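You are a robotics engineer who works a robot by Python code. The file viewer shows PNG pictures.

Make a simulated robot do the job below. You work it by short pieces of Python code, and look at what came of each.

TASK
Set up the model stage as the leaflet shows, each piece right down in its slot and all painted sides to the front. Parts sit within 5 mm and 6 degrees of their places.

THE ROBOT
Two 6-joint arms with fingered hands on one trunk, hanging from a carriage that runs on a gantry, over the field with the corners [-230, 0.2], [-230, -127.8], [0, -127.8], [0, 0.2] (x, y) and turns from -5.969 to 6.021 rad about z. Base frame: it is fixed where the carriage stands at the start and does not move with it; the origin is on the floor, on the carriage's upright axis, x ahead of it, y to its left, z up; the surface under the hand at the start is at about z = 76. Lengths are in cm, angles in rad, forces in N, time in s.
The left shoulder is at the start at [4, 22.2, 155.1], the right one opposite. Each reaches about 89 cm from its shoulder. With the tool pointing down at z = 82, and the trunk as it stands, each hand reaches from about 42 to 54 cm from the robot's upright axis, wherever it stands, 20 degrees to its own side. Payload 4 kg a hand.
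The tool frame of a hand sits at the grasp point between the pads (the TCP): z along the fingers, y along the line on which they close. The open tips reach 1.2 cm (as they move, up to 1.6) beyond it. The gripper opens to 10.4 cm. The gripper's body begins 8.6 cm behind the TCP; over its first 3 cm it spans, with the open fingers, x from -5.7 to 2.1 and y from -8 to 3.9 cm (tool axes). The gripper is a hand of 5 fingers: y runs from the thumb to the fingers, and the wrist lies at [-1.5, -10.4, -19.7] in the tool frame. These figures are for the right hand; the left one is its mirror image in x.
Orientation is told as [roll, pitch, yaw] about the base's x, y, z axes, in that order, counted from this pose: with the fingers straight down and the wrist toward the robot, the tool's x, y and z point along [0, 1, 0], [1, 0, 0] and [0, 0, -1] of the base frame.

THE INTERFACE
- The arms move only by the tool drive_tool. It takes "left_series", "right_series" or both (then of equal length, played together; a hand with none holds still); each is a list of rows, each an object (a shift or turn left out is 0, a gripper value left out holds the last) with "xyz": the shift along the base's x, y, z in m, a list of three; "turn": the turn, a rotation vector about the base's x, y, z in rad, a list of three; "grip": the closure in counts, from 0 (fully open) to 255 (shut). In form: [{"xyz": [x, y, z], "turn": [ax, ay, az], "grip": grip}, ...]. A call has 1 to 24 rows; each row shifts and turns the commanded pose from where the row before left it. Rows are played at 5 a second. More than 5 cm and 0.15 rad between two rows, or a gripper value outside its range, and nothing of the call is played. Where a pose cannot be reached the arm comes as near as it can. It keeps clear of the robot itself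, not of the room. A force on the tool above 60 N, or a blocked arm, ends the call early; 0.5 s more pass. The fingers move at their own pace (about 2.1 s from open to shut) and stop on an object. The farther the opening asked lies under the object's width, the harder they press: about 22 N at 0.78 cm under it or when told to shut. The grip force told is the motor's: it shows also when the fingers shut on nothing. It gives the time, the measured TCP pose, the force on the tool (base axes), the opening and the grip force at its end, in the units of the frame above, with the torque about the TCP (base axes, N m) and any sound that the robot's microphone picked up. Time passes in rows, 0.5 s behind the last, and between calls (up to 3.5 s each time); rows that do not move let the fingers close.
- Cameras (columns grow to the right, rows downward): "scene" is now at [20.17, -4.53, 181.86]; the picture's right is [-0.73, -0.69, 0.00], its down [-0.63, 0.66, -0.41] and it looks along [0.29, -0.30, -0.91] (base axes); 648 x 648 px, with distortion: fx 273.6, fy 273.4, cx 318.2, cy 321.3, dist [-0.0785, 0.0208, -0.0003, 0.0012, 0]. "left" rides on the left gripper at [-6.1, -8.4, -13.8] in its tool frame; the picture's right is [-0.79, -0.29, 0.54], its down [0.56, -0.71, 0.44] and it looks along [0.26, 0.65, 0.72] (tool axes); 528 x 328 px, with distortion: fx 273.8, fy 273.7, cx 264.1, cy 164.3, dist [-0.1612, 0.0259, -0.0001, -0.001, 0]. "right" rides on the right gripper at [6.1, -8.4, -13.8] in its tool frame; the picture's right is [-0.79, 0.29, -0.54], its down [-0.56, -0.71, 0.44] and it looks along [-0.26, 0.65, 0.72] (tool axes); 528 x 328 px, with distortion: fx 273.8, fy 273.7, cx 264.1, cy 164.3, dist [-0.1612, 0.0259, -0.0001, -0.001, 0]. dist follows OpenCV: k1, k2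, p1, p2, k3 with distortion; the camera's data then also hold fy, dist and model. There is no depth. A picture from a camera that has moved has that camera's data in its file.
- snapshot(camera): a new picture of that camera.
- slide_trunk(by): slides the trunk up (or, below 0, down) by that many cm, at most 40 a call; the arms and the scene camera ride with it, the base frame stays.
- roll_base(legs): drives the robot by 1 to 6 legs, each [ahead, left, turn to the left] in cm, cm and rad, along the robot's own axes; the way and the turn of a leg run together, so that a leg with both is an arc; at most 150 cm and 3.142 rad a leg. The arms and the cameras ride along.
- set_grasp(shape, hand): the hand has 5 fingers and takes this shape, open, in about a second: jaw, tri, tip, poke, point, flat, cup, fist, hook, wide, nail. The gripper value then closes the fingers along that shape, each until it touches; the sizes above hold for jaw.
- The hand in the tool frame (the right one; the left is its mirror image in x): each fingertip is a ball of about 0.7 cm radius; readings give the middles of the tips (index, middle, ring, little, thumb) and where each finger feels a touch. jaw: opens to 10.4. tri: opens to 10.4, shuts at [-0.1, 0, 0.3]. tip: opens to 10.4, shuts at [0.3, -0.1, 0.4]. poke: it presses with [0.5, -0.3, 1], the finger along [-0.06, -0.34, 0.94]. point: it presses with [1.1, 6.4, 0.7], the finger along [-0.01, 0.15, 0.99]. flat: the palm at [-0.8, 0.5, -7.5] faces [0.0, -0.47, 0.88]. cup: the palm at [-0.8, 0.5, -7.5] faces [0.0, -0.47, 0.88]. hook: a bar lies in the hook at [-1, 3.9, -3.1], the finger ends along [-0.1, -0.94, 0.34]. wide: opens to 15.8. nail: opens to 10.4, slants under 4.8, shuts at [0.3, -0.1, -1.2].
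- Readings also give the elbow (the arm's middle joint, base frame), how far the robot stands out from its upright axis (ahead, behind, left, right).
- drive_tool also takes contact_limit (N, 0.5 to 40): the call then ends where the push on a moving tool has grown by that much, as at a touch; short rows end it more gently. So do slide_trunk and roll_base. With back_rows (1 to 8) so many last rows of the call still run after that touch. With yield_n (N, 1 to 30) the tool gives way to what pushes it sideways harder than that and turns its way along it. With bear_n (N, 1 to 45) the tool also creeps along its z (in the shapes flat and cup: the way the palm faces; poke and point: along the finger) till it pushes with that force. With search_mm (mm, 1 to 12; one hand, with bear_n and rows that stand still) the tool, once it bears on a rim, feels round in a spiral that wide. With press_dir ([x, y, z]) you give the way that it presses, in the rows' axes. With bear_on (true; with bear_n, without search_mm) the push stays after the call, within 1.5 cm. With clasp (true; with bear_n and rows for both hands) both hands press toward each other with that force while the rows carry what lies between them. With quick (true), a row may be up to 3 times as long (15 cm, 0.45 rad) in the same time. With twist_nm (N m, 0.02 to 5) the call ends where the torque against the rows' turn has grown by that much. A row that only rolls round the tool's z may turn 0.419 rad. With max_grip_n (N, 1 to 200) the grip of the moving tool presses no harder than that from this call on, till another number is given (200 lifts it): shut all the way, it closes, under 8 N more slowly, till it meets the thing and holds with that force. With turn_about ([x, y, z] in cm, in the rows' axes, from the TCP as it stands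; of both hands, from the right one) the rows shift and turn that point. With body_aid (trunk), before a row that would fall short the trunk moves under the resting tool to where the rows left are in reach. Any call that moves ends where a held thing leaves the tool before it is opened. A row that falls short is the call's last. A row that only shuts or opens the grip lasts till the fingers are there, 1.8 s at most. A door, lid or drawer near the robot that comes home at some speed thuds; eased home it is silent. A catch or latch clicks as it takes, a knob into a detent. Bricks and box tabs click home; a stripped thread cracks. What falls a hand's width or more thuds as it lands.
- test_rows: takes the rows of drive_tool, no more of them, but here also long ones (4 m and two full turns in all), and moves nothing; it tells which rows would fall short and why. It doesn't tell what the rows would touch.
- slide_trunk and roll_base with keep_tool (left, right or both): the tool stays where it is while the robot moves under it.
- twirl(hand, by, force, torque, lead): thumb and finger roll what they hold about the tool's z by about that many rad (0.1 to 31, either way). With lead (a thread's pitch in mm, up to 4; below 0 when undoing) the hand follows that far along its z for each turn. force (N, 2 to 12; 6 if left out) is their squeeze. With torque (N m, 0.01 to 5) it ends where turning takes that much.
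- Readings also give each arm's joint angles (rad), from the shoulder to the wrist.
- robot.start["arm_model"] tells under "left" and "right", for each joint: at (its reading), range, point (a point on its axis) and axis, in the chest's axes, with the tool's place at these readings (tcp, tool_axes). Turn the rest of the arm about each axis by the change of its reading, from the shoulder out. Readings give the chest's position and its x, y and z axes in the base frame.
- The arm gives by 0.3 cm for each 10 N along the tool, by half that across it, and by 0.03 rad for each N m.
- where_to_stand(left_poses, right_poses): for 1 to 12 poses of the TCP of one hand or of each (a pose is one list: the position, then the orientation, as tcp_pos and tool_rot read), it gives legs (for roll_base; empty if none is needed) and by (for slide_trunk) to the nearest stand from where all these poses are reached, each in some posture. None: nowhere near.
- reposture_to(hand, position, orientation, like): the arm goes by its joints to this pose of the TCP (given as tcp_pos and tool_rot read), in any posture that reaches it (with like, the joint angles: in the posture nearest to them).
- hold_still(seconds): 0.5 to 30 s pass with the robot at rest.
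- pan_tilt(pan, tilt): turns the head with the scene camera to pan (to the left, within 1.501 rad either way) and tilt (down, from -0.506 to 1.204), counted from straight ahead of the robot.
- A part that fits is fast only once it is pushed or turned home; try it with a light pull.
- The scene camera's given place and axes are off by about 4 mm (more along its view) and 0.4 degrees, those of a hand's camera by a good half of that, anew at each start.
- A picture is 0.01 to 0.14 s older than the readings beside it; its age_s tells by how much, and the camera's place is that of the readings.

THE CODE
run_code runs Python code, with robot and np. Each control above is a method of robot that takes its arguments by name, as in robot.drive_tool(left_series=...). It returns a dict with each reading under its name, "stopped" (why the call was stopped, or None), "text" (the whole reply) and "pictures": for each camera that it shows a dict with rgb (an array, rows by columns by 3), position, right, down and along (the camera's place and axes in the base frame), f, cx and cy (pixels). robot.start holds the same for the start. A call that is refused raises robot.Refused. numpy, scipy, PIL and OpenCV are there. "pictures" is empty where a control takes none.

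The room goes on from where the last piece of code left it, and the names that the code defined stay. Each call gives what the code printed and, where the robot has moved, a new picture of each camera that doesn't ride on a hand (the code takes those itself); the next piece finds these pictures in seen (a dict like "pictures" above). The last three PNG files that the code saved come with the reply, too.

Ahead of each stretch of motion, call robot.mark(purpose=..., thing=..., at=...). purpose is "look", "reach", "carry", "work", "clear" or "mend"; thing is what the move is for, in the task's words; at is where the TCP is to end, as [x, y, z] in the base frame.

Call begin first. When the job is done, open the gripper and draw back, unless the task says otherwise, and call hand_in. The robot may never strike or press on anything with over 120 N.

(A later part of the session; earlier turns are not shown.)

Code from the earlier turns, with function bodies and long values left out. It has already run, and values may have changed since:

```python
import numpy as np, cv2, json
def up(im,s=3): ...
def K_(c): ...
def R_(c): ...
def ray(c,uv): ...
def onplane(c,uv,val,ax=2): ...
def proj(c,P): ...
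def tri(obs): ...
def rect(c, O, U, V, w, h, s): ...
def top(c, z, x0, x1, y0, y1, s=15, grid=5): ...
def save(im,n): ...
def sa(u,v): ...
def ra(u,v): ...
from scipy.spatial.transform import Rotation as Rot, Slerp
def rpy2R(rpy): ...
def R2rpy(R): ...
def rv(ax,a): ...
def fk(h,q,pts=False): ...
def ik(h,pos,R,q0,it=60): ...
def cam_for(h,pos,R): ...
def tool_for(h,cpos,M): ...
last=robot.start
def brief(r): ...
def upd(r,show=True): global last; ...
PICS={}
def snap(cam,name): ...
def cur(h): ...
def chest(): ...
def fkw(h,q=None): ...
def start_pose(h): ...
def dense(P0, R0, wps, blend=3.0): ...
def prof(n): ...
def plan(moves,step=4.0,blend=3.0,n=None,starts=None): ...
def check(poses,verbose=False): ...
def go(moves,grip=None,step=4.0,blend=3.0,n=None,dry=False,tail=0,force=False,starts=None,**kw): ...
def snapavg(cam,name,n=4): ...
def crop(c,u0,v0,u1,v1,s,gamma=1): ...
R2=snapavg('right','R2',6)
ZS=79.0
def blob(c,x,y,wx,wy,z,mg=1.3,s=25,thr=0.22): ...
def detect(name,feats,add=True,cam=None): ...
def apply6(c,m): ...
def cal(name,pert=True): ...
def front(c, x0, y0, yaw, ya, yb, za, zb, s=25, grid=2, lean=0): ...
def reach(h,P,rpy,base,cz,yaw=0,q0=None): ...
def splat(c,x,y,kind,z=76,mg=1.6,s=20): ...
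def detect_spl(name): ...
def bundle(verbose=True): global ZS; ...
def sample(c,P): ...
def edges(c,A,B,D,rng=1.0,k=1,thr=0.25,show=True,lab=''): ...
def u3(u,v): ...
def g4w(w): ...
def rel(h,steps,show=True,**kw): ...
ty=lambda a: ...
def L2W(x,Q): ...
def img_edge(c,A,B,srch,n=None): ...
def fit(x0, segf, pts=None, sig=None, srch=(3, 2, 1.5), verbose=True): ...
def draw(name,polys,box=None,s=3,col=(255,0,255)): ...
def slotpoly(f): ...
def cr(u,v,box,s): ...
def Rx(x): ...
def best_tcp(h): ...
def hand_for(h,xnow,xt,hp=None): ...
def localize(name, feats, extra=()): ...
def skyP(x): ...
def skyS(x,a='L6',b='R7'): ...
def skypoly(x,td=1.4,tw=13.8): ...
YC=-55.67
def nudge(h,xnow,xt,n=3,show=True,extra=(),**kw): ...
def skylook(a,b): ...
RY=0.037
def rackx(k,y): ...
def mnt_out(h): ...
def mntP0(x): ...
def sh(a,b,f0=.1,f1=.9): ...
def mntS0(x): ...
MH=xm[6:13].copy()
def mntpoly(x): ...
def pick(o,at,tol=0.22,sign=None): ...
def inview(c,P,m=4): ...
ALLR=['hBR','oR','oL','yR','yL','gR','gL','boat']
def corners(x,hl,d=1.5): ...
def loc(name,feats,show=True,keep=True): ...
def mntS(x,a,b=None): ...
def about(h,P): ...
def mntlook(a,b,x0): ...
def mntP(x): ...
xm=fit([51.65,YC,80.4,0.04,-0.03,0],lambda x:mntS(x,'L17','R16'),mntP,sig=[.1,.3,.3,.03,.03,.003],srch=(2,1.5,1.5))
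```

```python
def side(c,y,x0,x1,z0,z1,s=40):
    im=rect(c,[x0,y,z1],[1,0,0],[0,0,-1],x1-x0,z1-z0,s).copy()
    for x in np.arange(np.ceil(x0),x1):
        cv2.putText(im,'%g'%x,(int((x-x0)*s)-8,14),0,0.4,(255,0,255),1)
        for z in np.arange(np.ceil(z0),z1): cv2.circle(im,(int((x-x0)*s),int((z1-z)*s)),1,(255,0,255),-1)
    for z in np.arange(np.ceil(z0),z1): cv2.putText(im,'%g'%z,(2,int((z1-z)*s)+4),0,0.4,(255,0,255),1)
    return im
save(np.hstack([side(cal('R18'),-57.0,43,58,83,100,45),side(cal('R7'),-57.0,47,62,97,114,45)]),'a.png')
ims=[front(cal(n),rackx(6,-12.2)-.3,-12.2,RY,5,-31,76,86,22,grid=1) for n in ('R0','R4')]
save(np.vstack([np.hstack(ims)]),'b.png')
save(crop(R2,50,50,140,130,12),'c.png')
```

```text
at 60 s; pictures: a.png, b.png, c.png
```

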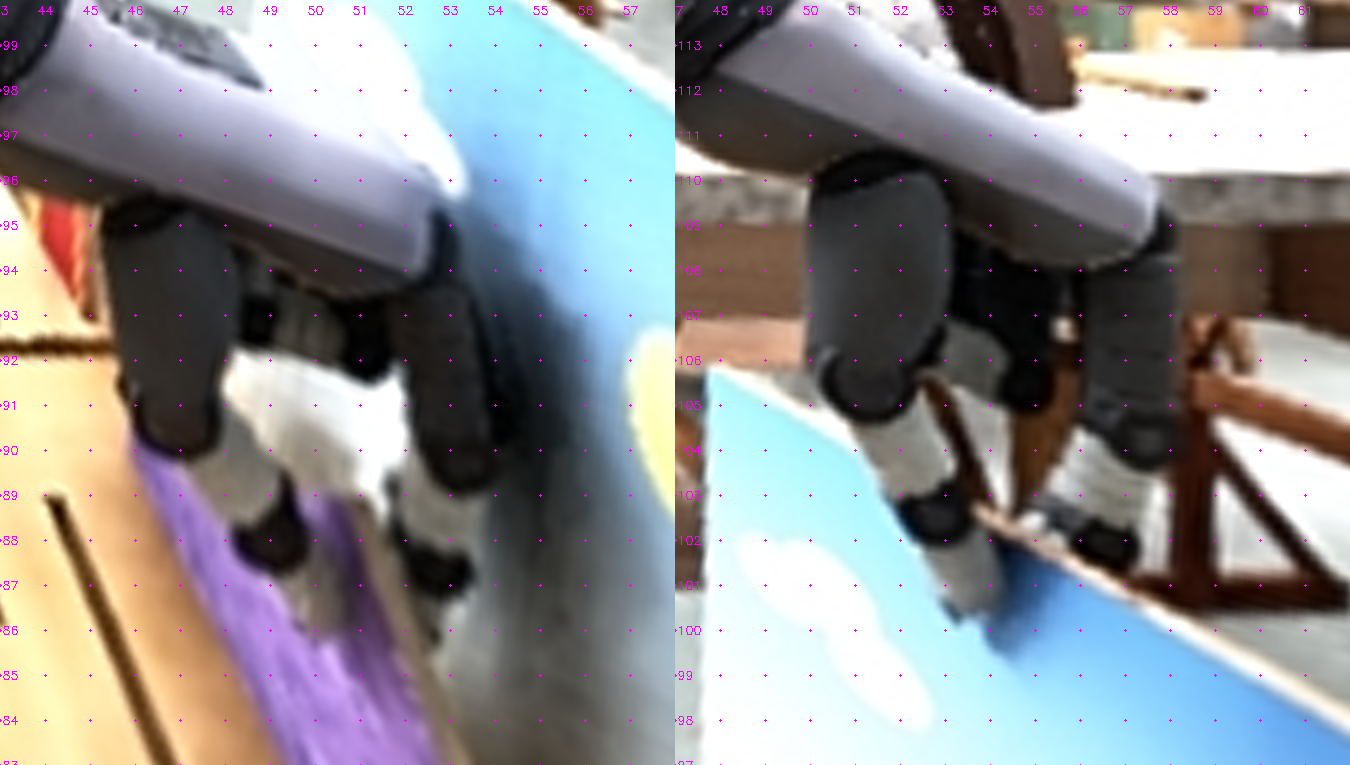

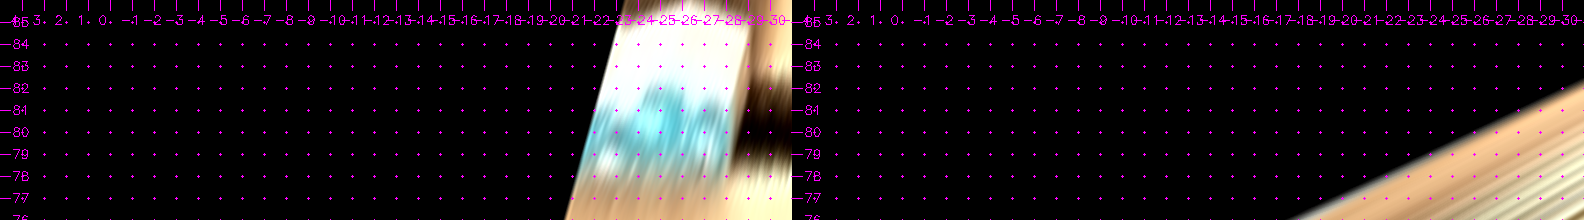

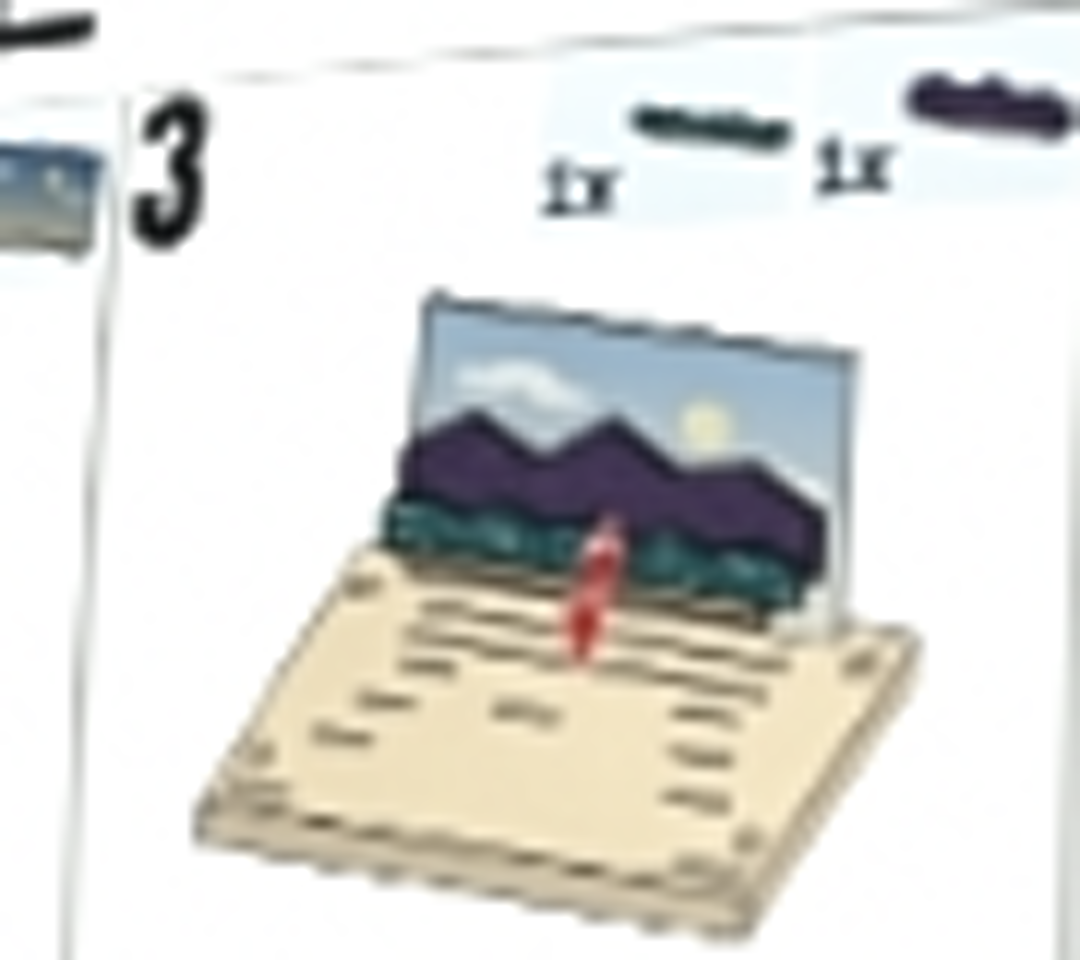

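```python
robot.mark(purpose='clear',thing='mountain flat',at=[51,-55.8,90])
rel('left',[{'g':g4w(1.7),'d':(-0.1,0,0.15)},{}])
robot.mark(purpose='reach',thing='water flat',at=[29.3,-12.8,80.4])
P,R=cur('left');Rg=rpy2R((0,-0.28,-0.06))
wp=[(P+[-0.3,0,3.6],R),((42,-44,91),rpy2R((0,-0.25,-0.08))),((28.6,-12.8,88),Rg),((28.8,-12.8,85),Rg)]
go({'left':wp},step=4.2,blend=2,dry=True)
go({'left':wp},step=4.2,blend=2)
L20=snapavg('left','L20',2);up(L20['rgb']).save('a.png')
save(front(cal('L20'),rackx(6,-12.2)-.3,-12.2,RY,5,-31,76,86,40,grid=1),'b.png')
```

```text
t 61.3 stop=None left [51.46, -55.86, 85.98] [-0.019, -0.219, -0.105] F [-0.4, 0.4, 0.4] T [-0.04, -0.02, 0.0] w 0.86 gf 0.1
    left_touch [None, [1.15, 4.58, -2.74], None, None, None]
 check left n 16 min margin 0.32 max err 0.01 max dq 0.19 q_end [-0.46  0.85  0.    0.87 -0.29  0.63  1.05]
every row is in reach
left fingertips at the last pose, as now bent (base frame): [[29.9, -13.6, 84.9], [29.7, -11.9, 85.0], [26.7, -10.0, 91.1], [26.3, -8.3, 91.5], [27.5, -12.8, 84.4]]
 check left n 16 min margin 0.32 max err 0.01 max dq 0.19 q_end [-0.46  0.85  0.    0.87 -0.29  0.63  1.05]
t 65.2 stopped=None base [-0.41, -78.09, -0.002] chest [-0.12, -78.02, 141.19]
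 left pos [28.63, -12.71, 85.05] rot [-0.006, -0.28, -0.065] F [-0.5, 0.2, -0.5] T [-0.03, 0.02, -0.01] w 1.67 gf 0.0
 right pos [43.17, -87.89, 104.02] rot [0.601, -0.303, 0.401] F [0.5, -0.3, 0.3] T [-0.01, -0.04, 0.02] w 10.38 gf 0.0
  left joints allow a turn about the tool's z of: [0.524, -0.349]
  err left [-0.17  0.09  0.05] [-0.006  0.    -0.007] fk [-0.04  0.08  0.14]
at 65 s; pictures: scene, a.png, b.png
```

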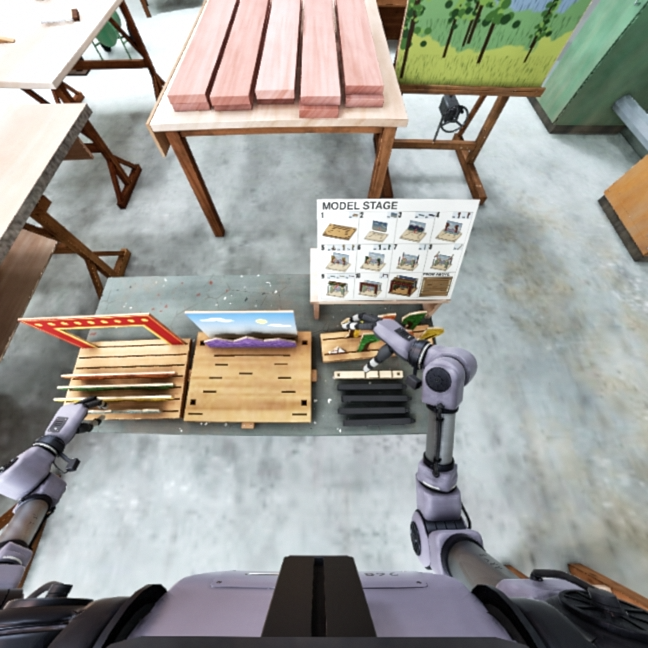

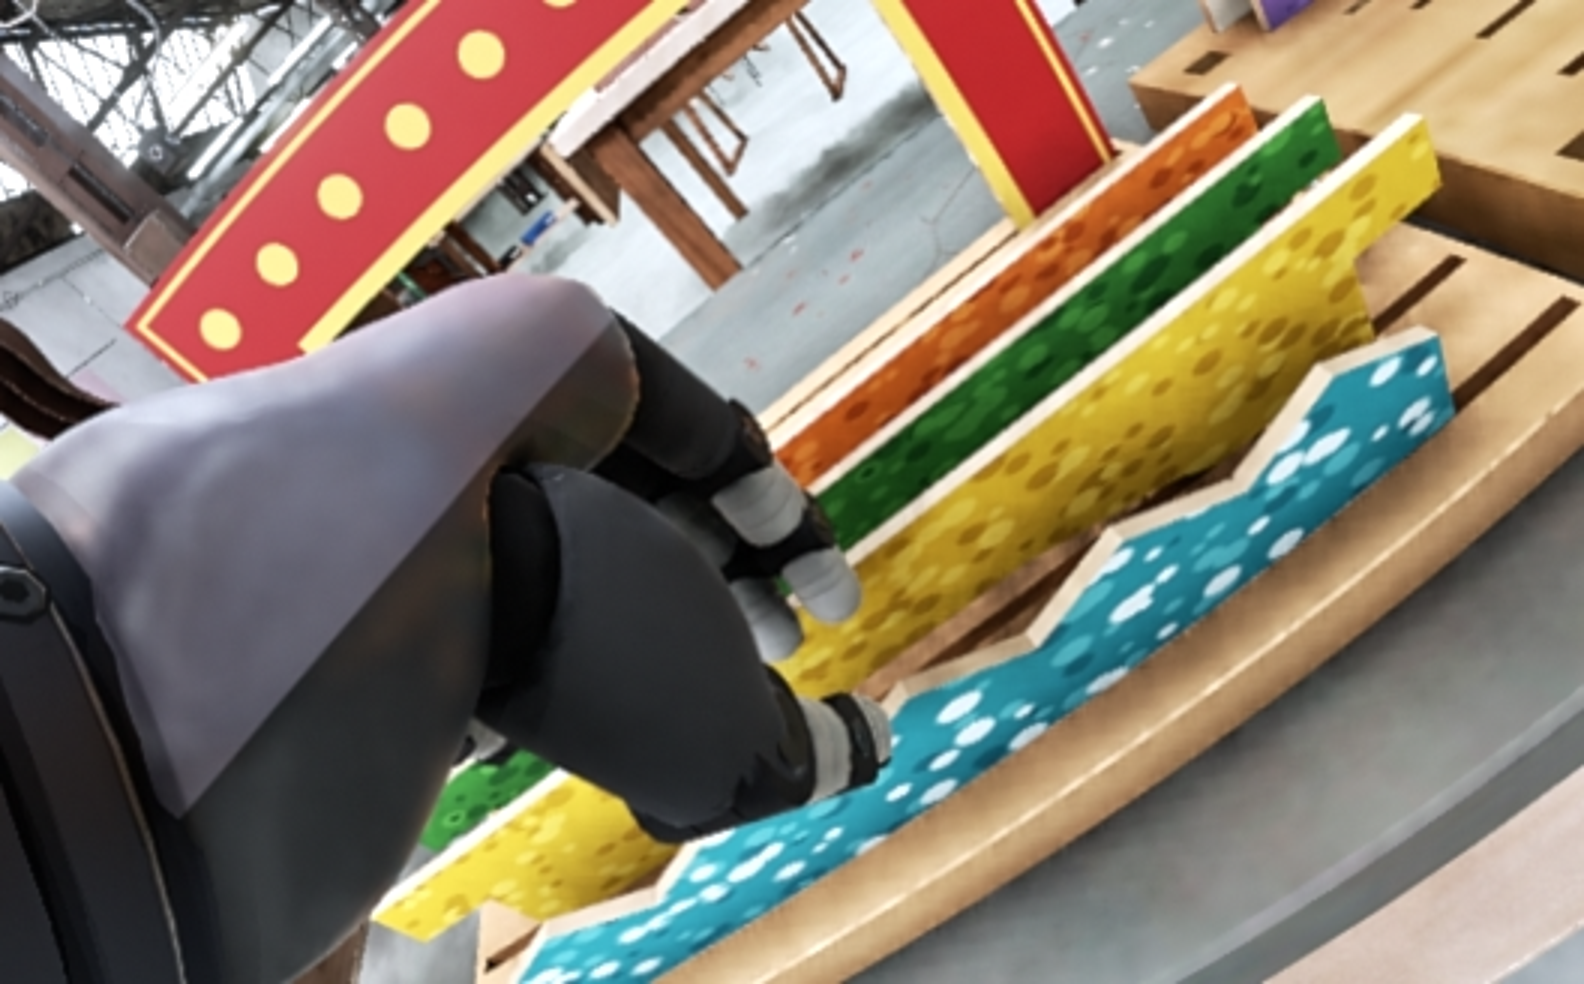

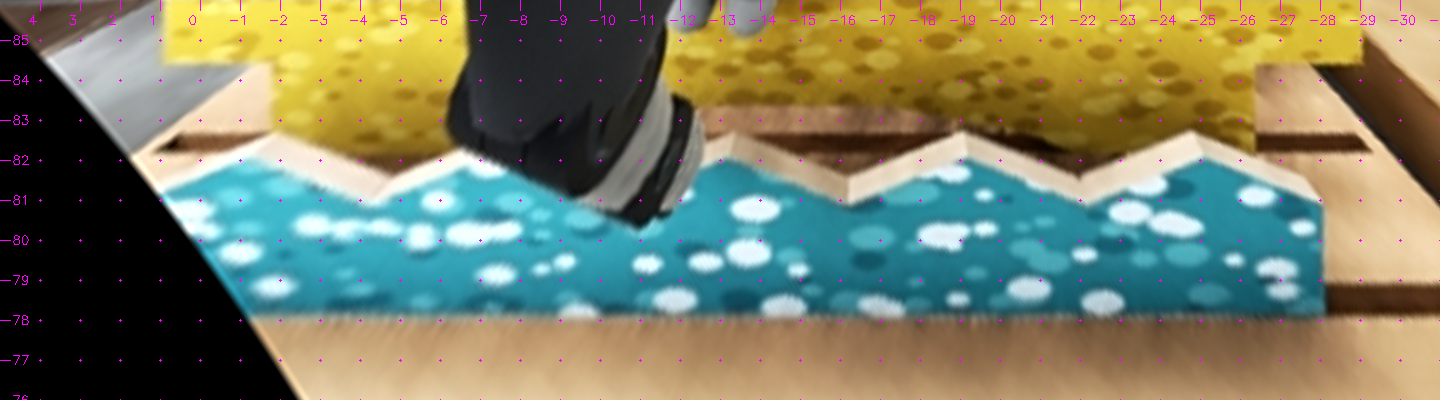

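```python
def wat_o(hw=15,hp=4.0,hv=2.8): return np.c_[np.linspace(-hw,hw,11),[hv,hp]*5+[hv]]
WS=[15,4.0,2.8]
def watS(x,a,b=None,shape=None,segs=(1,2,5,6,7,8,9),bottom=True):
    o=wat_o(*(shape if shape is not None else WS));Q=lambda i,w=-.3:L2W(x,[o[i,0],o[i,1],w]);W=lambda *p:L2W(x,p);hw=o[-1,0]
    S=[(a,*sh(Q(i),Q(i+1),.15,.85)) for i in segs]+[(a,*sh(Q(10),W(hw,0,-.3)))]
    if bottom:S+=[(a,W(-6,0,-.3),W(13,0,-.3))]
    if b: S+=[(b,*sh(Q(i),Q(i+1),.15,.85)) for i in (7,8,9)]+[(b,*sh(Q(10),W(hw,0,-.3))),(b,W(-12,0,-.3),W(12,0,-.3))]
    return S
def watP(x):
    o=wat_o(*x[6:9]);Q=lambda i:L2W(x,[o[i,0],o[i,1],-.3])
    return [('L20',Q(i),u3(*uv)) for i,uv in {1:(548,938),2:(663,903),5:(908,698),6:(1040,648),7:(1124,541),8:(1248,490),9:(1335,373),10:(1438,334)}.items()]
xw=fit([rackx(6,-13.3),-13.3,78.15,0,0,RY,15,4,2.8],lambda x:watS(x,'L20',shape=x[6:9]),watP,sig=[.1,1,.1,.003,.03,.003,.2,.3,.3],srch=(2,1.5))
WS=xw[6:9].copy()
Rg=rpy2R((0,-0.31,-0.065));Pg=L2W(xw,[0,WS[1]-1.6,0])+[0,-0.15,0];print(Pg)
go({'left':[(Pg+[-0.15,0,2.2],Rg),(Pg,Rg)]},step=1.5,blend=1)
robot.mark(purpose='carry',thing='water flat',at=[48.3,-55.8,81.5])
rel('left',[{'g':255},{'d':(0,0,0.3)},{'d':(0,0,0.7)},{'d':(0,0,1.2)},{'d':(0,0,1.5)},{'d':(0,0,0.8)}])
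L21=snapavg('left','L21',2);up(L21['rgb']).save('a.png')
```

```text
pts [ 2.9350e+01 -1.3242e+01  7.8135e+01 -1.0000e-03 -5.0000e-03  3.8000e-02
  1.4892e+01  3.9550e+00  2.7050e+00] [[0.3, -0.1], [-0.7, 0.3], [0.5, -0.6], [-0.4, 0.0], [-0.0, -0.5], [-0.3, 0.6], [0.0, 0.2], [0.6, 0.0]]
fit [ 2.9325e+01 -1.3152e+01  7.8130e+01  0.0000e+00  7.0000e-03  3.8000e-02
  1.4958e+01  3.9080e+00  2.7060e+00] 
 sd [0.057 0.034 0.079 0.002 0.019 0.002 0.087 0.085 0.066]
  res ['L20:3 0.11/0.02', 'L20:3 0.09/0.02', 'L20:4 -0.14/0.31', 'L20:4 -0.08/0.18', 'L20:4 -0.11/0.35', 'L20:3 -0.06/0.06', 'L20:3 0.02/0.04', 'L20:3 0.03/0.32', 'L20:12 -0.01/0.37']
[ 29.34190505 -13.3017943   80.43758326]
 check left n 5 min margin 0.46 max err 0.01 max dq 0.11 q_end [-0.18  0.72  0.    0.49 -0.44  0.83  0.96]
t 66.6 stopped=None base [-0.42, -78.09, -0.002] chest [-0.15, -78.01, 141.19]
 left pos [29.36, -13.26, 80.41] rot [0.005, -0.311, -0.064] F [-3.1, 0.2, 1.4] T [0.02, -0.08, 0.07] w 1.65 gf 0.1
 right pos [42.88, -87.93, 103.9] rot [0.601, -0.303, 0.401] F [0.2, -0.3, 0.2] T [0.01, -0.01, 0.0] w 10.38 gf 0.1
  left_touch: [None, [1.09, 4.28, -1.52], None, None, None]
  left joints allow a turn about the tool's z of: [0.175, -0.349]
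  err left [ 0.02  0.04 -0.03] [ 0.005 -0.001  0.003] fk [ 0.07 -0.09  0.1 ]
t 68.6 stop=None left [29.31, -13.4, 84.79] [0.004, -0.306, -0.063] F [0.6, -0.2, -0.4] T [-0.01, -0.03, 0.04] w 0.14 gf 22.3
    left_touch [[-0.76, 0.45, 0.29], [0.92, 0.22, 0.29], None, None, [0.1, -0.23, 0.29]]
at 69 s; pictures: scene, a.png
```

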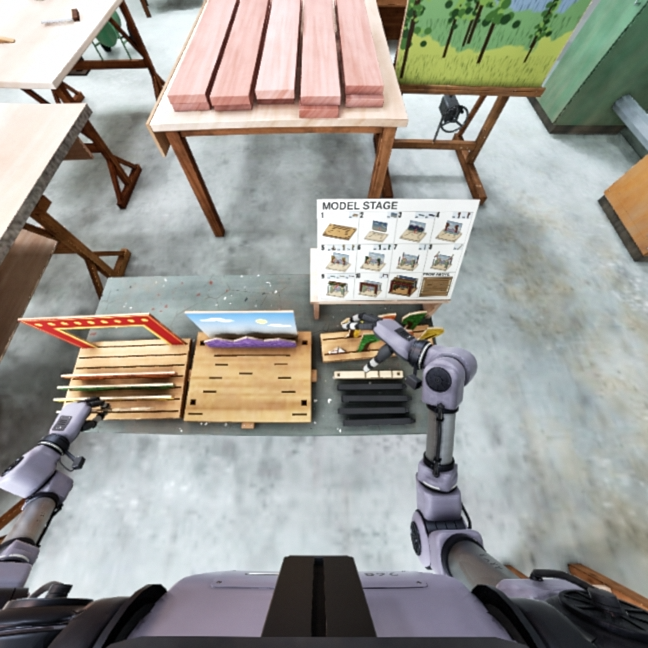

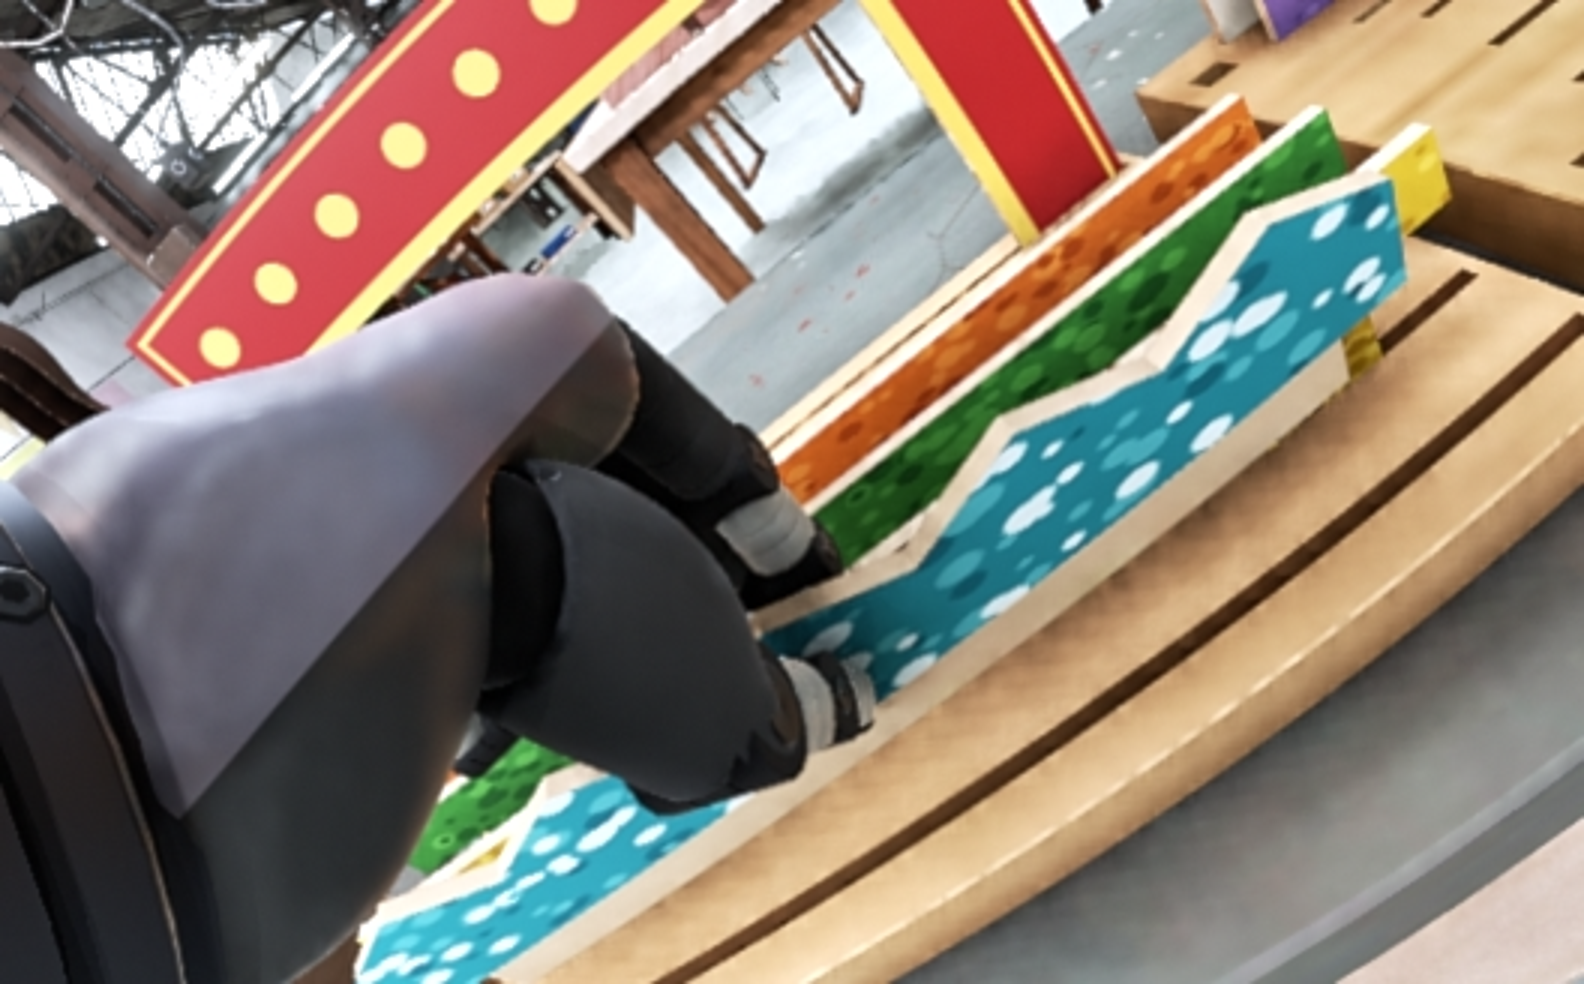

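```python
def watP(x,n='L21'):
    o=wat_o(*WS);Q=lambda i:L2W(x,[o[i,0],o[i,1],-.3])
    return [(n,Q(i),u3(*uv)) for i,uv in {1:(374,922),2:(503,883),6:(917,567),7:(1013,434),8:(1163,371),9:(1267,226),10:(1392,179)}.items()]+[(n,L2W(x,[WS[0],0,-.3]),u3(1406,280))]
xw=fit([29.4,-13.2,82.6,0,-0.1,RY],lambda x:watS(x,'L21'),watP,srch=(2,1.5))
A=L2W(xw,[[13,-.3,-.3],[13,-1.2,-.3],[14,-.3,-.3]]);edges(cal('L21'),A[0],A[1],A[2]-A[0],0.5,lab='tab end')
A=L2W(xw,[[-8,-1.5,-.3],[8,-1.5,-.3],[-8,-2.5,-.3]]);edges(cal('L21'),A[0],A[1],A[2]-A[0],0.5,k=2,lab='tab bottom')
pt=xw[4]
w1=hand_for('left',xw,[29.8,-26,85.8,0.01,pt,0.03]);w2=hand_for('left',xw,[41,-50,85.3,0.02,pt,0.01]);w3=hand_for('left',xw,[47.85,YC+0.25,81.6,0.025,pt,0])
print(w3[0],R2rpy(w3[1]))
go({'left':[w1,w2,w3]},step=3.6,blend=3,dry=True)
go({'left':[w1,w2,w3]},step=3.6,blend=3)
L22=snapavg('left','L22',2);R19=snapavg('right','R19',2);up(L22['rgb']).save('a.png');save(crop(R19,60,120,250,295,6),'b.png')
```

```text
pts [ 2.9602e+01 -1.3165e+01  8.2808e+01 -5.0000e-03 -1.4400e-01  6.1000e-02] [[1.3, 0.7], [-1.4, -0.6], [-0.2, 0.2], [0.3, -0.4], [-0.0, 0.0], [0.2, -0.3], [-0.4, 0.4], [0.3, 0.0]]
fit [ 2.9596e+01 -1.3166e+01  8.2803e+01 -8.0000e-03 -1.4900e-01  6.1000e-02] 
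 sd [0.018 0.014 0.016 0.002 0.003 0.002]
  res ['L21:4 0.02/0.07', 'L21:3 0.02/0.04', 'L21:5 0.04/0.08', 'L21:5 -0.24/0.56', 'L21:5 -0.31/0.41', 'L21:6 0.05/0.23', 'L21:4 0.09/0.03', 'L21:3 -0.02/0.06', 'L21:10 -0.11/0.45']
tab end [ 30.2 -26.2  82.1] -0.06 (25) 206,183,151>124,91,22
tab bottom [29.3 -9.2 81.2] -0.13 (9) 218,196,167>182,145,106
tab bottom [ 29.8 -17.2  81.3] -0.10 (10) 194,168,135>144,108,74
[ 47.55104776 -55.70217864  83.57837455] [ 0.03813342 -0.30185261 -0.12929114]
 check left n 16 min margin 0.31 max err 1.83 max dq 0.57 q_end [-0.15 -0.09  0.    1.61  0.06 -0.51 -0.23]
left hand would fall short: row 4, 5, 6, 7 (row 4: the arm can't take that pose from this posture; short by 1.4 cm and 0.0 rad; another posture of the arm reaches the last pose; with body_aid the robot looks for a place from which the rows are in reach)
left fingertips at the last pose, as now bent (base frame): [[48.4, -56.4, 83.6], [48.4, -54.8, 83.5], [45.4, -52.9, 89.7], [45.3, -51.3, 90.2], [46.9, -55.6, 83.2]]
 check left n 16 min margin 0.31 max err 1.83 max dq 0.57 q_end [-0.15 -0.09  0.    1.61  0.06 -0.51 -0.23]
Traceback (most recent call last):
  File "code53", line 12, in <module>
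    go({'left':[w1,w2,w3]},step=3.6,blend=3)
    ~~^^^^^^^^^^^^^^^^^^^^^^^^^^^^^^^^^^^^^^
  File "code8", line 74, in go
    if not ok and not force: raise RuntimeError('not reachable')
                             ^^^^^^^^^^^^^^^^^^^^^^^^^^^^^^^^^^^
RuntimeError: not reachable
at 69 s; pictures: scene
```

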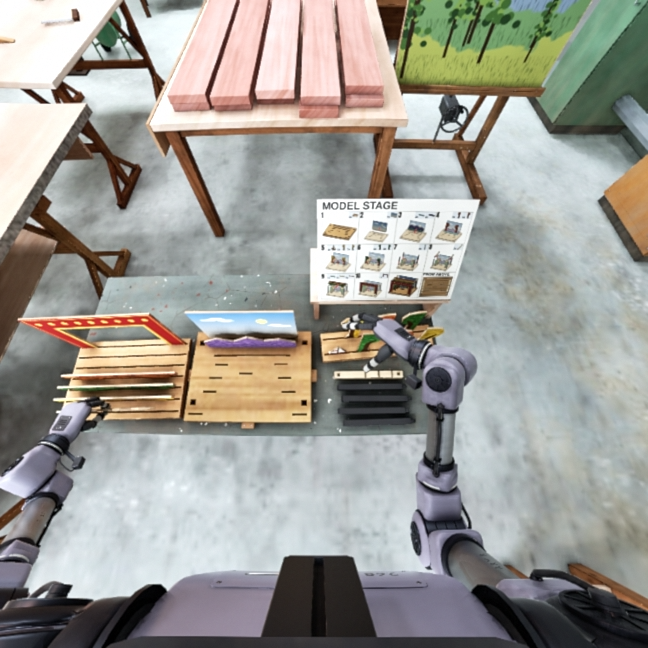

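```python
w1=hand_for('left',xw,[30.0,-14,86.4,0.0,pt,0.05]);w2=hand_for('left',xw,[42.5,-44,86.6,0.02,pt,0.01]);w3=hand_for('left',xw,[47.85,YC+0.25,81.6,0.025,pt,0])
w2b=hand_for('left',xw,[46.6,-54,83.6,0.025,pt,0])
wp=[w1,w2,w2b,w3]
rows,poses=plan({'left':wp},3.6,2.5);check(poses,True)
t=robot.test_rows(left_series=rows['left'])['text'];print(t)
if 'every row' in t:
    go({'left':wp},step=3.6,blend=2.5)
    L22=snapavg('left','L22',2);R19=snapavg('right','R19',2);up(L22['rgb']).save('a.png');save(crop(R19,60,120,250,295,6),'b.png')
```

```text
[ 29.4 -13.7  86. ] [-0.51  0.87  0.    0.97 -0.21  0.57  1.  ] 0.0
[ 29.9 -14.7  88. ] [-0.63  0.93  0.    1.15 -0.04  0.47  0.92] 0.0
[ 31.1 -17.7  88.4] [-0.68  0.94  0.    1.31  0.06  0.34  0.83] 0.0
[ 32.5 -20.9  88.4] [-0.68  0.92  0.    1.42  0.08  0.22  0.78] 0.0
[ 33.9 -24.2  88.4] [-0.66  0.87  0.    1.49 -0.05  0.14  0.86] 0.01
[ 35.2 -27.5  88.5] [-0.61  0.81  0.    1.5  -0.4   0.11  1.14] 0.01
[ 36.6 -30.7  88.5] [-0.57  0.77  0.    1.5  -0.8   0.11  1.51] 0.01
[ 37.9 -34.   88.5] [-0.52  0.76  0.    1.5  -1.27  0.12  1.95] 0.0
[ 39.3 -37.3  88.5] [-0.47  0.77  0.    1.55 -1.85  0.16  2.55] 0.01
[ 40.6 -40.5  88.6] [-0.41  0.75  0.    1.63 -2.29  0.26  2.97] 0.01
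[ 42.  -43.8  88.5] [-0.35  0.66  0.    1.67 -2.46  0.35  3.  ] 1.71
[ 43.3 -47.   87.8] [-0.3   0.55  0.    1.67 -2.55  0.41  3.  ] 1.01
[ 44.6 -50.1  86.8] [-0.25  0.44  0.    1.65 -2.62  0.44  2.99] 0.0
[ 45.9 -53.3  85.9] [-0.21  0.33  0.    1.62 -2.69  0.46  2.94] 0.0
[ 47.  -55.1  84.5] [-0.17  0.26  0.    1.55 -2.7   0.44  2.89] 0.0
[ 47.6 -55.7  83.6] [-0.15  0.23  0.    1.5  -2.7   0.42  2.85] 0.0
 check left n 16 min margin 0.00 max err 1.71 max dq 0.60 q_end [-0.15  0.23  0.    1.5  -2.7   0.42  2.85]
every row is in reach
left fingertips at the last pose, as now bent (base frame): [[48.4, -56.3, 83.6], [48.4, -54.7, 83.5], [45.4, -52.9, 89.7], [45.3, -51.3, 90.1], [46.9, -55.6, 83.2]]
 check left n 16 min margin 0.00 max err 1.71 max dq 0.60 q_end [-0.15  0.23  0.    1.5  -2.7   0.42  2.85]
Traceback (most recent call last):
  File "code54", line 8, in <module>
    go({'left':wp},step=3.6,blend=2.5)
    ~~^^^^^^^^^^^^^^^^^^^^^^^^^^^^^^^^
  File "code8", line 74, in go
    if not ok and not force: raise RuntimeError('not reachable')
                             ^^^^^^^^^^^^^^^^^^^^^^^^^^^^^^^^^^^
RuntimeError: not reachable
at 69 s; pictures: scene
```

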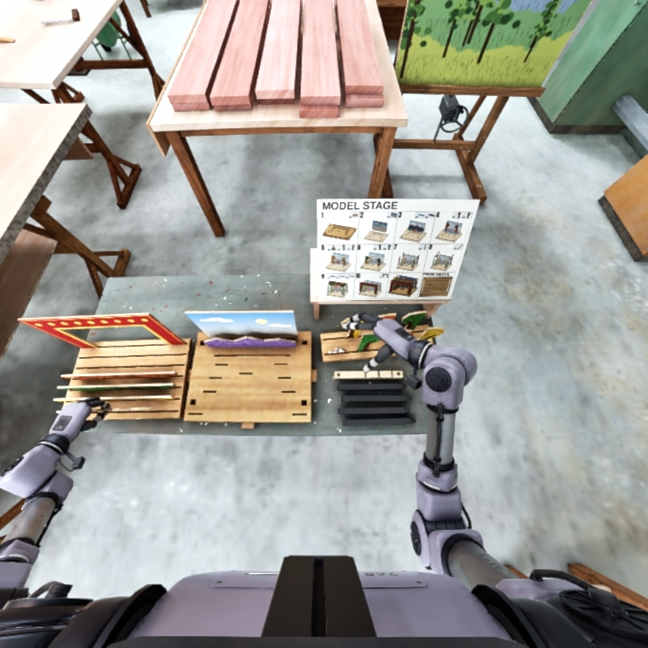

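```python
def path_q(h,ps,q0=None,ch=None):
    c,Rc=ch or chest();q=np.array(q0 if q0 is not None else last[h+'_joint angles']);Q=[q];me=0;mm=9
    for P,R in ps:
        q,e,mg=ik(h,Rc.T@(P-c),Rc.T@R,q,40);Q.append(q);me=max(me,e);mm=min(mm,mg)
    Q=np.array(Q);return Q,me,mm,np.abs(np.diff(Q,axis=0)).max()
res=[]
for x2 in (36,39,42,45):
  for z2 in (86,88.5):
    for dp in (0,0.06):
      for yw in (0.0,0.06):
        w2=hand_for('left',xw,[x2,-44,z2,0.02,pt+dp,yw]);w1=hand_for('left',xw,[30.0,-14,86.4,0.0,pt+dp/2,0.05])
        rows,poses=plan({'left':[w1,w2,w2b,w3]},3.6,2.5);Q,me,mm,md=path_q('left',poses['left'])
        res.append((round(md,2),round(me,2),round(mm,2),x2,z2,dp,yw,Q[-1].round(2).tolist()))
for r_ in sorted(res)[:10]:print(r_)
```

```text
(np.float64(0.18), np.float64(0.09), np.float64(0.31), 39, 86, 0, 0.0, [-0.15, -0.09, 0.0, 1.61, 0.06, -0.51, -0.23])
(np.float64(0.18), np.float64(0.1), np.float64(0.31), 42, 88.5, 0, 0.0, [-0.15, -0.09, 0.0, 1.61, 0.06, -0.51, -0.23])
(np.float64(0.18), np.float64(0.19), np.float64(0.31), 39, 88.5, 0.06, 0.0, [-0.15, -0.09, 0.0, 1.61, 0.06, -0.51, -0.23])
(np.float64(0.2), np.float64(0.01), np.float64(0.31), 42, 88.5, 0.06, 0.06, [-0.15, -0.09, 0.0, 1.61, 0.06, -0.51, -0.23])
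(np.float64(0.22), np.float64(0.19), np.float64(0.31), 36, 86, 0.06, 0.0, [-0.15, -0.09, 0.0, 1.61, 0.06, -0.51, -0.23])
(np.float64(0.26), np.float64(0.39), np.float64(0.31), 39, 86, 0, 0.06, [-0.15, -0.09, 0.0, 1.61, 0.06, -0.51, -0.23])
(np.float64(0.3), np.float64(0.44), np.float64(0.31), 36, 86, 0.06, 0.06, [-0.15, -0.09, 0.0, 1.61, 0.06, -0.51, -0.23])
(np.float64(0.33), np.float64(0.58), np.float64(0.31), 39, 88.5, 0, 0.0, [-0.15, -0.09, 0.0, 1.61, 0.06, -0.51, -0.23])
(np.float64(0.35), np.float64(0.37), np.float64(0.31), 42, 88.5, 0, 0.06, [-0.15, -0.09, 0.0, 1.61, 0.06, -0.51, -0.23])
(np.float64(0.36), np.float64(0.42), np.float64(0.31), 39, 88.5, 0.06, 0.06, [-0.15, -0.09, 0.0, 1.61, 0.06, -0.51, -0.23])
at 69 s; pictures: none, as the robot has not moved
```

```python
w1=hand_for('left',xw,[30.0,-14,86.4,0.0,pt,0.05]);w2=hand_for('left',xw,[39,-44,86,0.02,pt,0.0])
wp=[w1,w2,w2b,w3]
rows,poses=plan({'left':wp},3.6,2.5)
t=robot.test_rows(left_series=rows['left'])['text'];print(t)
if 'every row' in t:
    go({'left':wp},step=3.6,blend=2.5)
    L22=snapavg('left','L22',2);R19=snapavg('right','R19',2);up(L22['rgb']).save('a.png');save(crop(R19,60,120,250,295,6),'b.png')
    print(last['left_joint angles'])
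```

```text
every row is in reach
left fingertips at the last pose, as now bent (base frame): [[48.4, -56.4, 83.6], [48.4, -54.8, 83.5], [45.4, -52.9, 89.7], [45.3, -51.3, 90.1], [46.9, -55.6, 83.2]]
 check left n 16 min margin 0.31 max err 0.09 max dq 0.18 q_end [-0.15 -0.09  0.    1.61  0.06 -0.51 -0.23]
t 72.4 stopped=None base [-0.41, -78.09, -0.002] chest [-0.12, -78.03, 141.19]
 left pos [47.55, -55.8, 83.69] rot [0.035, -0.308, -0.126] F [-0.7, 0.1, -0.1] T [-0.02, -0.02, 0.0] w 0.15 gf 22.0
 right pos [42.91, -87.97, 103.91] rot [0.598, -0.305, 0.402] F [0.1, -0.3, 0.0] T [0.0, 0.02, 0.03] w 10.38 gf 0.0
  left_touch: [[-0.68, 0.45, 0.31], [1.02, 0.19, 0.31], None, None, [0.06, -0.32, 0.28]]
  left joints allow a turn about the tool's z of: [2.967, -0.175]
  err left [-0.   -0.1   0.11] [-0.004 -0.006  0.002] fk [ 0.11 -0.05  0.14]
[-0.154, -0.089, 0.0, 1.611, 0.061, -0.511, -0.223]
at 72 s; pictures: scene, a.png, b.png
```

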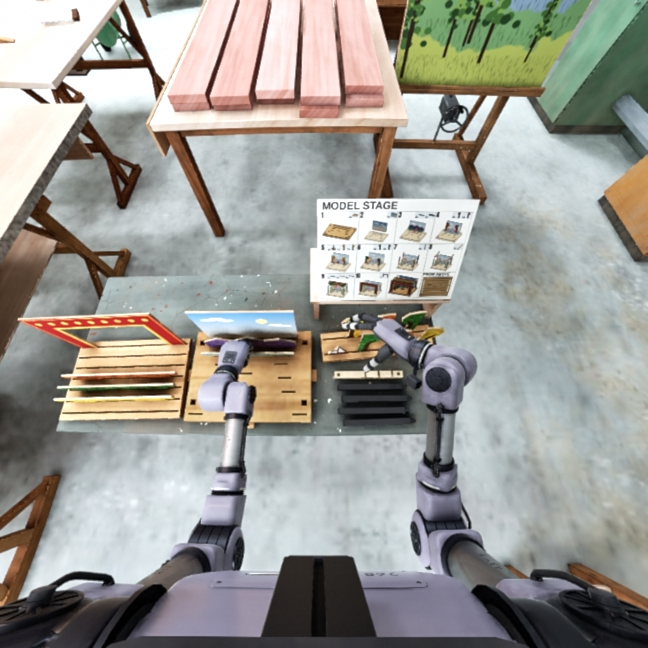

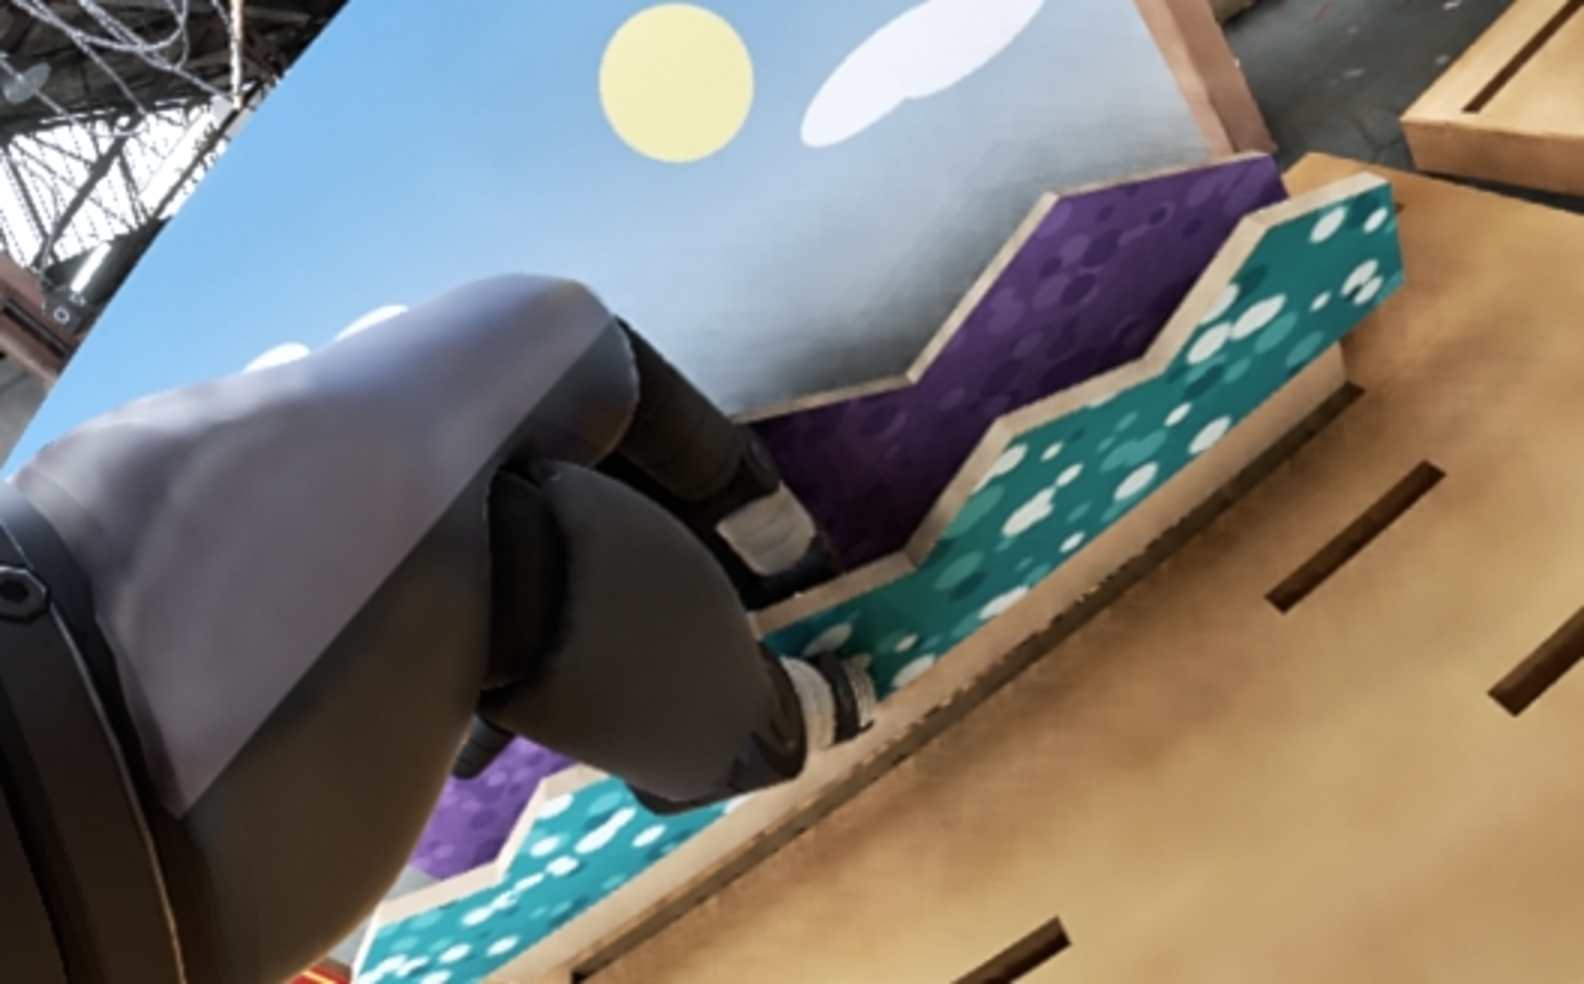

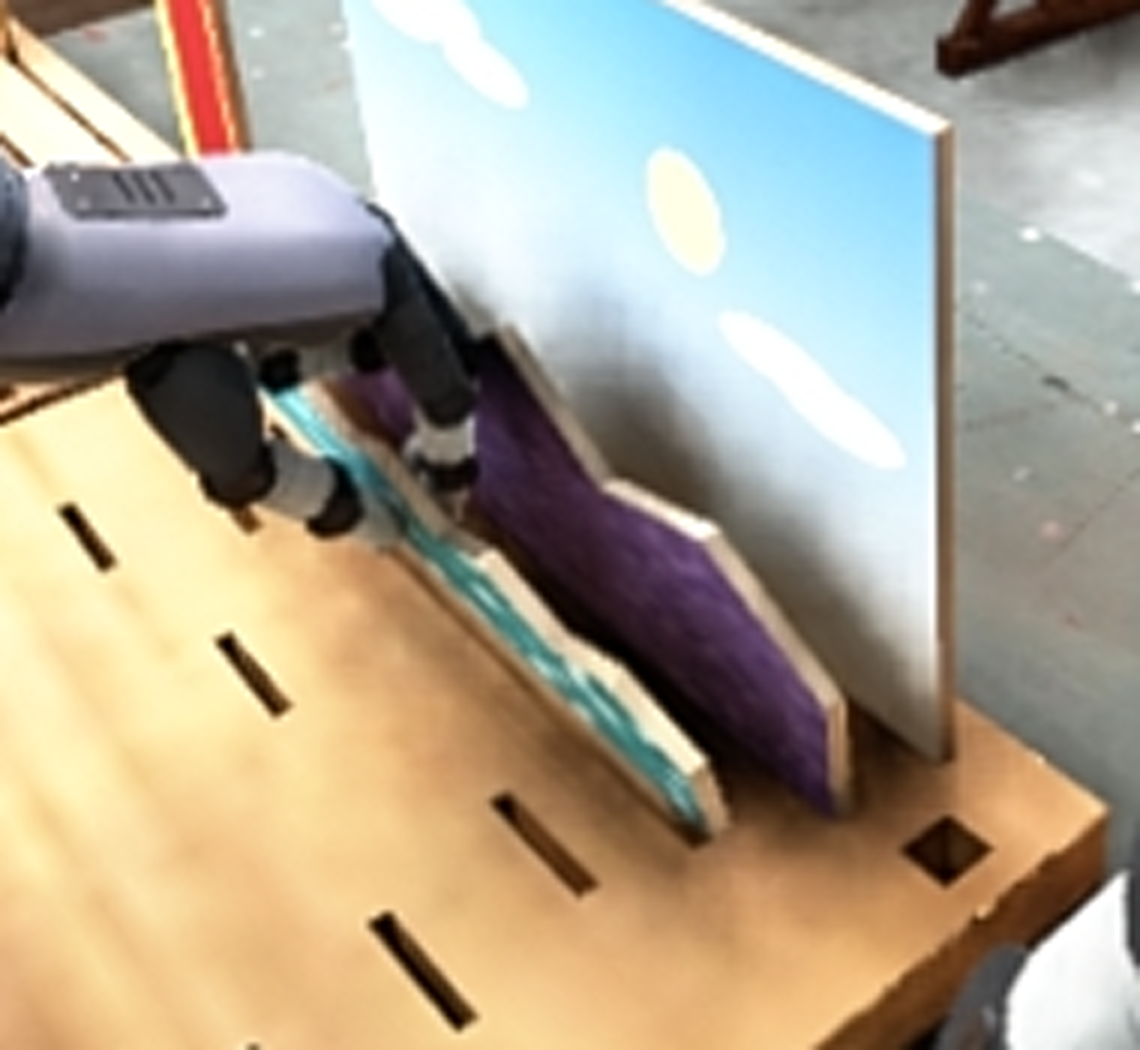

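```python
def carried(x,n0,n1):
    # pose x seen in picture n0, rigid with the camera -> pose in picture n1
    a,b=cal(n0),cal(n1);D=R_(b).T@R_(a)
    return np.r_[b['position']+D@(x[:3]-a['position']),Rot.from_matrix(D@Rx(x)).as_euler('xyz'),x[6:]]
loc('L22',['oR','yR','boat']);loc('R19',['hBR','oR','yR','yL','gR','gL','boat'])
x0=carried(xw,'L21','L22');print(x0.round(3))
xw2=fit(x0,lambda x:watS(x,'L22','R19'),srch=(2,1.5))
print(corners(xw2,13).round(2))
c=cal('L22')
edges(c,[48.33,-44,ZS],[48.33,-68,ZS],[1,0,0],0.9,k=4,thr=.2,lab='floor')
edges(c,[48.1,-68.7,ZS],[48.3,-68.7,ZS],[0,-1,0],0.6,lab='end')
A=L2W(xw2,[[13,-.3,-.3],[13,-1.2,-.3],[14,-.3,-.3]]);edges(c,A[0],A[1],A[2]-A[0],0.5,lab='tab end')
A=L2W(xw2,[[-10,-1.5,-.3],[12,-1.5,-.3],[-10,-2.5,-.3]]);edges(c,A[0],A[1],A[2]-A[0],0.5,k=3,lab='tab bottom');
```

```text
L22 off [-0.05  0.09 -0.  ] oRx -0.00>-0.00 oRy -0.10>-0.01
R19 off [ 0.04 -0.11 -0.02] hBRx 0.07>0.04 hBRy -0.03>-0.02 oRx 0.03>-0.01 oRy 0.01>0.02 yRx 0.03>-0.00 yRy 0.01>0.02 yLx 0.04>0.00 yLy -0.03>0.00 gRx 0.01>-0.02 gRy 0.02>0.03 gLx 0.05>0.00 gLy -0.07>-0.04 boatx 0.04>0.00 boaty -0.04>-0.02
[ 4.7918e+01 -5.5406e+01  8.1610e+01  2.3000e-02 -1.5000e-01 -0.0000e+00]
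fit [ 4.7954e+01 -5.5360e+01  8.1605e+01  2.5000e-02 -1.6500e-01 -0.0000e+00] 
 sd [0.017 0.013 0.016 0.002 0.003 0.001]
  res ['L22:4 -0.12/0.09', 'L22:3 0.10/0.05', 'L22:5 0.05/0.13', 'L22:5 0.01/0.32', 'L22:5 -0.30/0.49', 'L22:6 -0.06/0.19', 'L22:4 0.19/0.04', 'L22:3 -0.04/0.06', 'L22:10 -0.00/0.50', 'R19:1 -0.15/0.00', 'R19:1 0.29/0.00', 'R19:2 -0.15/0.06', 'R19:1 0.01/0.00', 'R19:12 0.41/0.43']
[[ 48.25 -68.32  79.8 ]
 [ 48.15 -42.33  80.45]]
floor [ 48.3 -47.   79.1] -0.27 (10) 153,114,77>95,69,43 | -0.07 (2) 113,82,52>102,77,51 | 0.37 (9) 104,77,48>162,124,86 | 0.72 (8) 163,124,87>196,170,137
floor [ 48.3 -53.   79.1] -0.28 (12) 150,112,78>88,65,40 | 0.36 (8) 98,73,47>146,112,81 | 0.63 (7) 141,108,77>176,148,117
floor [ 48.3 -59.   79.1] -0.30 (9) 110,79,51>61,42,22 | 0.43 (8) 78,56,33>146,116,86
floor [ 48.3 -65.   79.1] -0.33 (6) 79,52,28>45,30,13 | 0.35 (12) 55,38,19>129,101,76
end [ 48.2 -68.7  79.1] 0.00 (17) 41,22,5>123,85,52
tab end [ 47.8 -68.3  80.5] -0.05 (14) 149,115,85>94,62,35
tab bottom [ 47.9 -49.   80.2] -0.10 (7) 193,166,133>161,124,87 | 0.31 (7) 159,122,86>107,79,50
tab bottom [ 47.9 -56.3  80.1] -0.09 (6) 163,132,102>118,89,61 | 0.18 (4) 123,93,65>85,62,38
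tab bottom [ 47.9 -63.7  79.9] -0.04 (9) 130,103,77>61,42,22
at 72 s; pictures: none, as the robot has not moved
```

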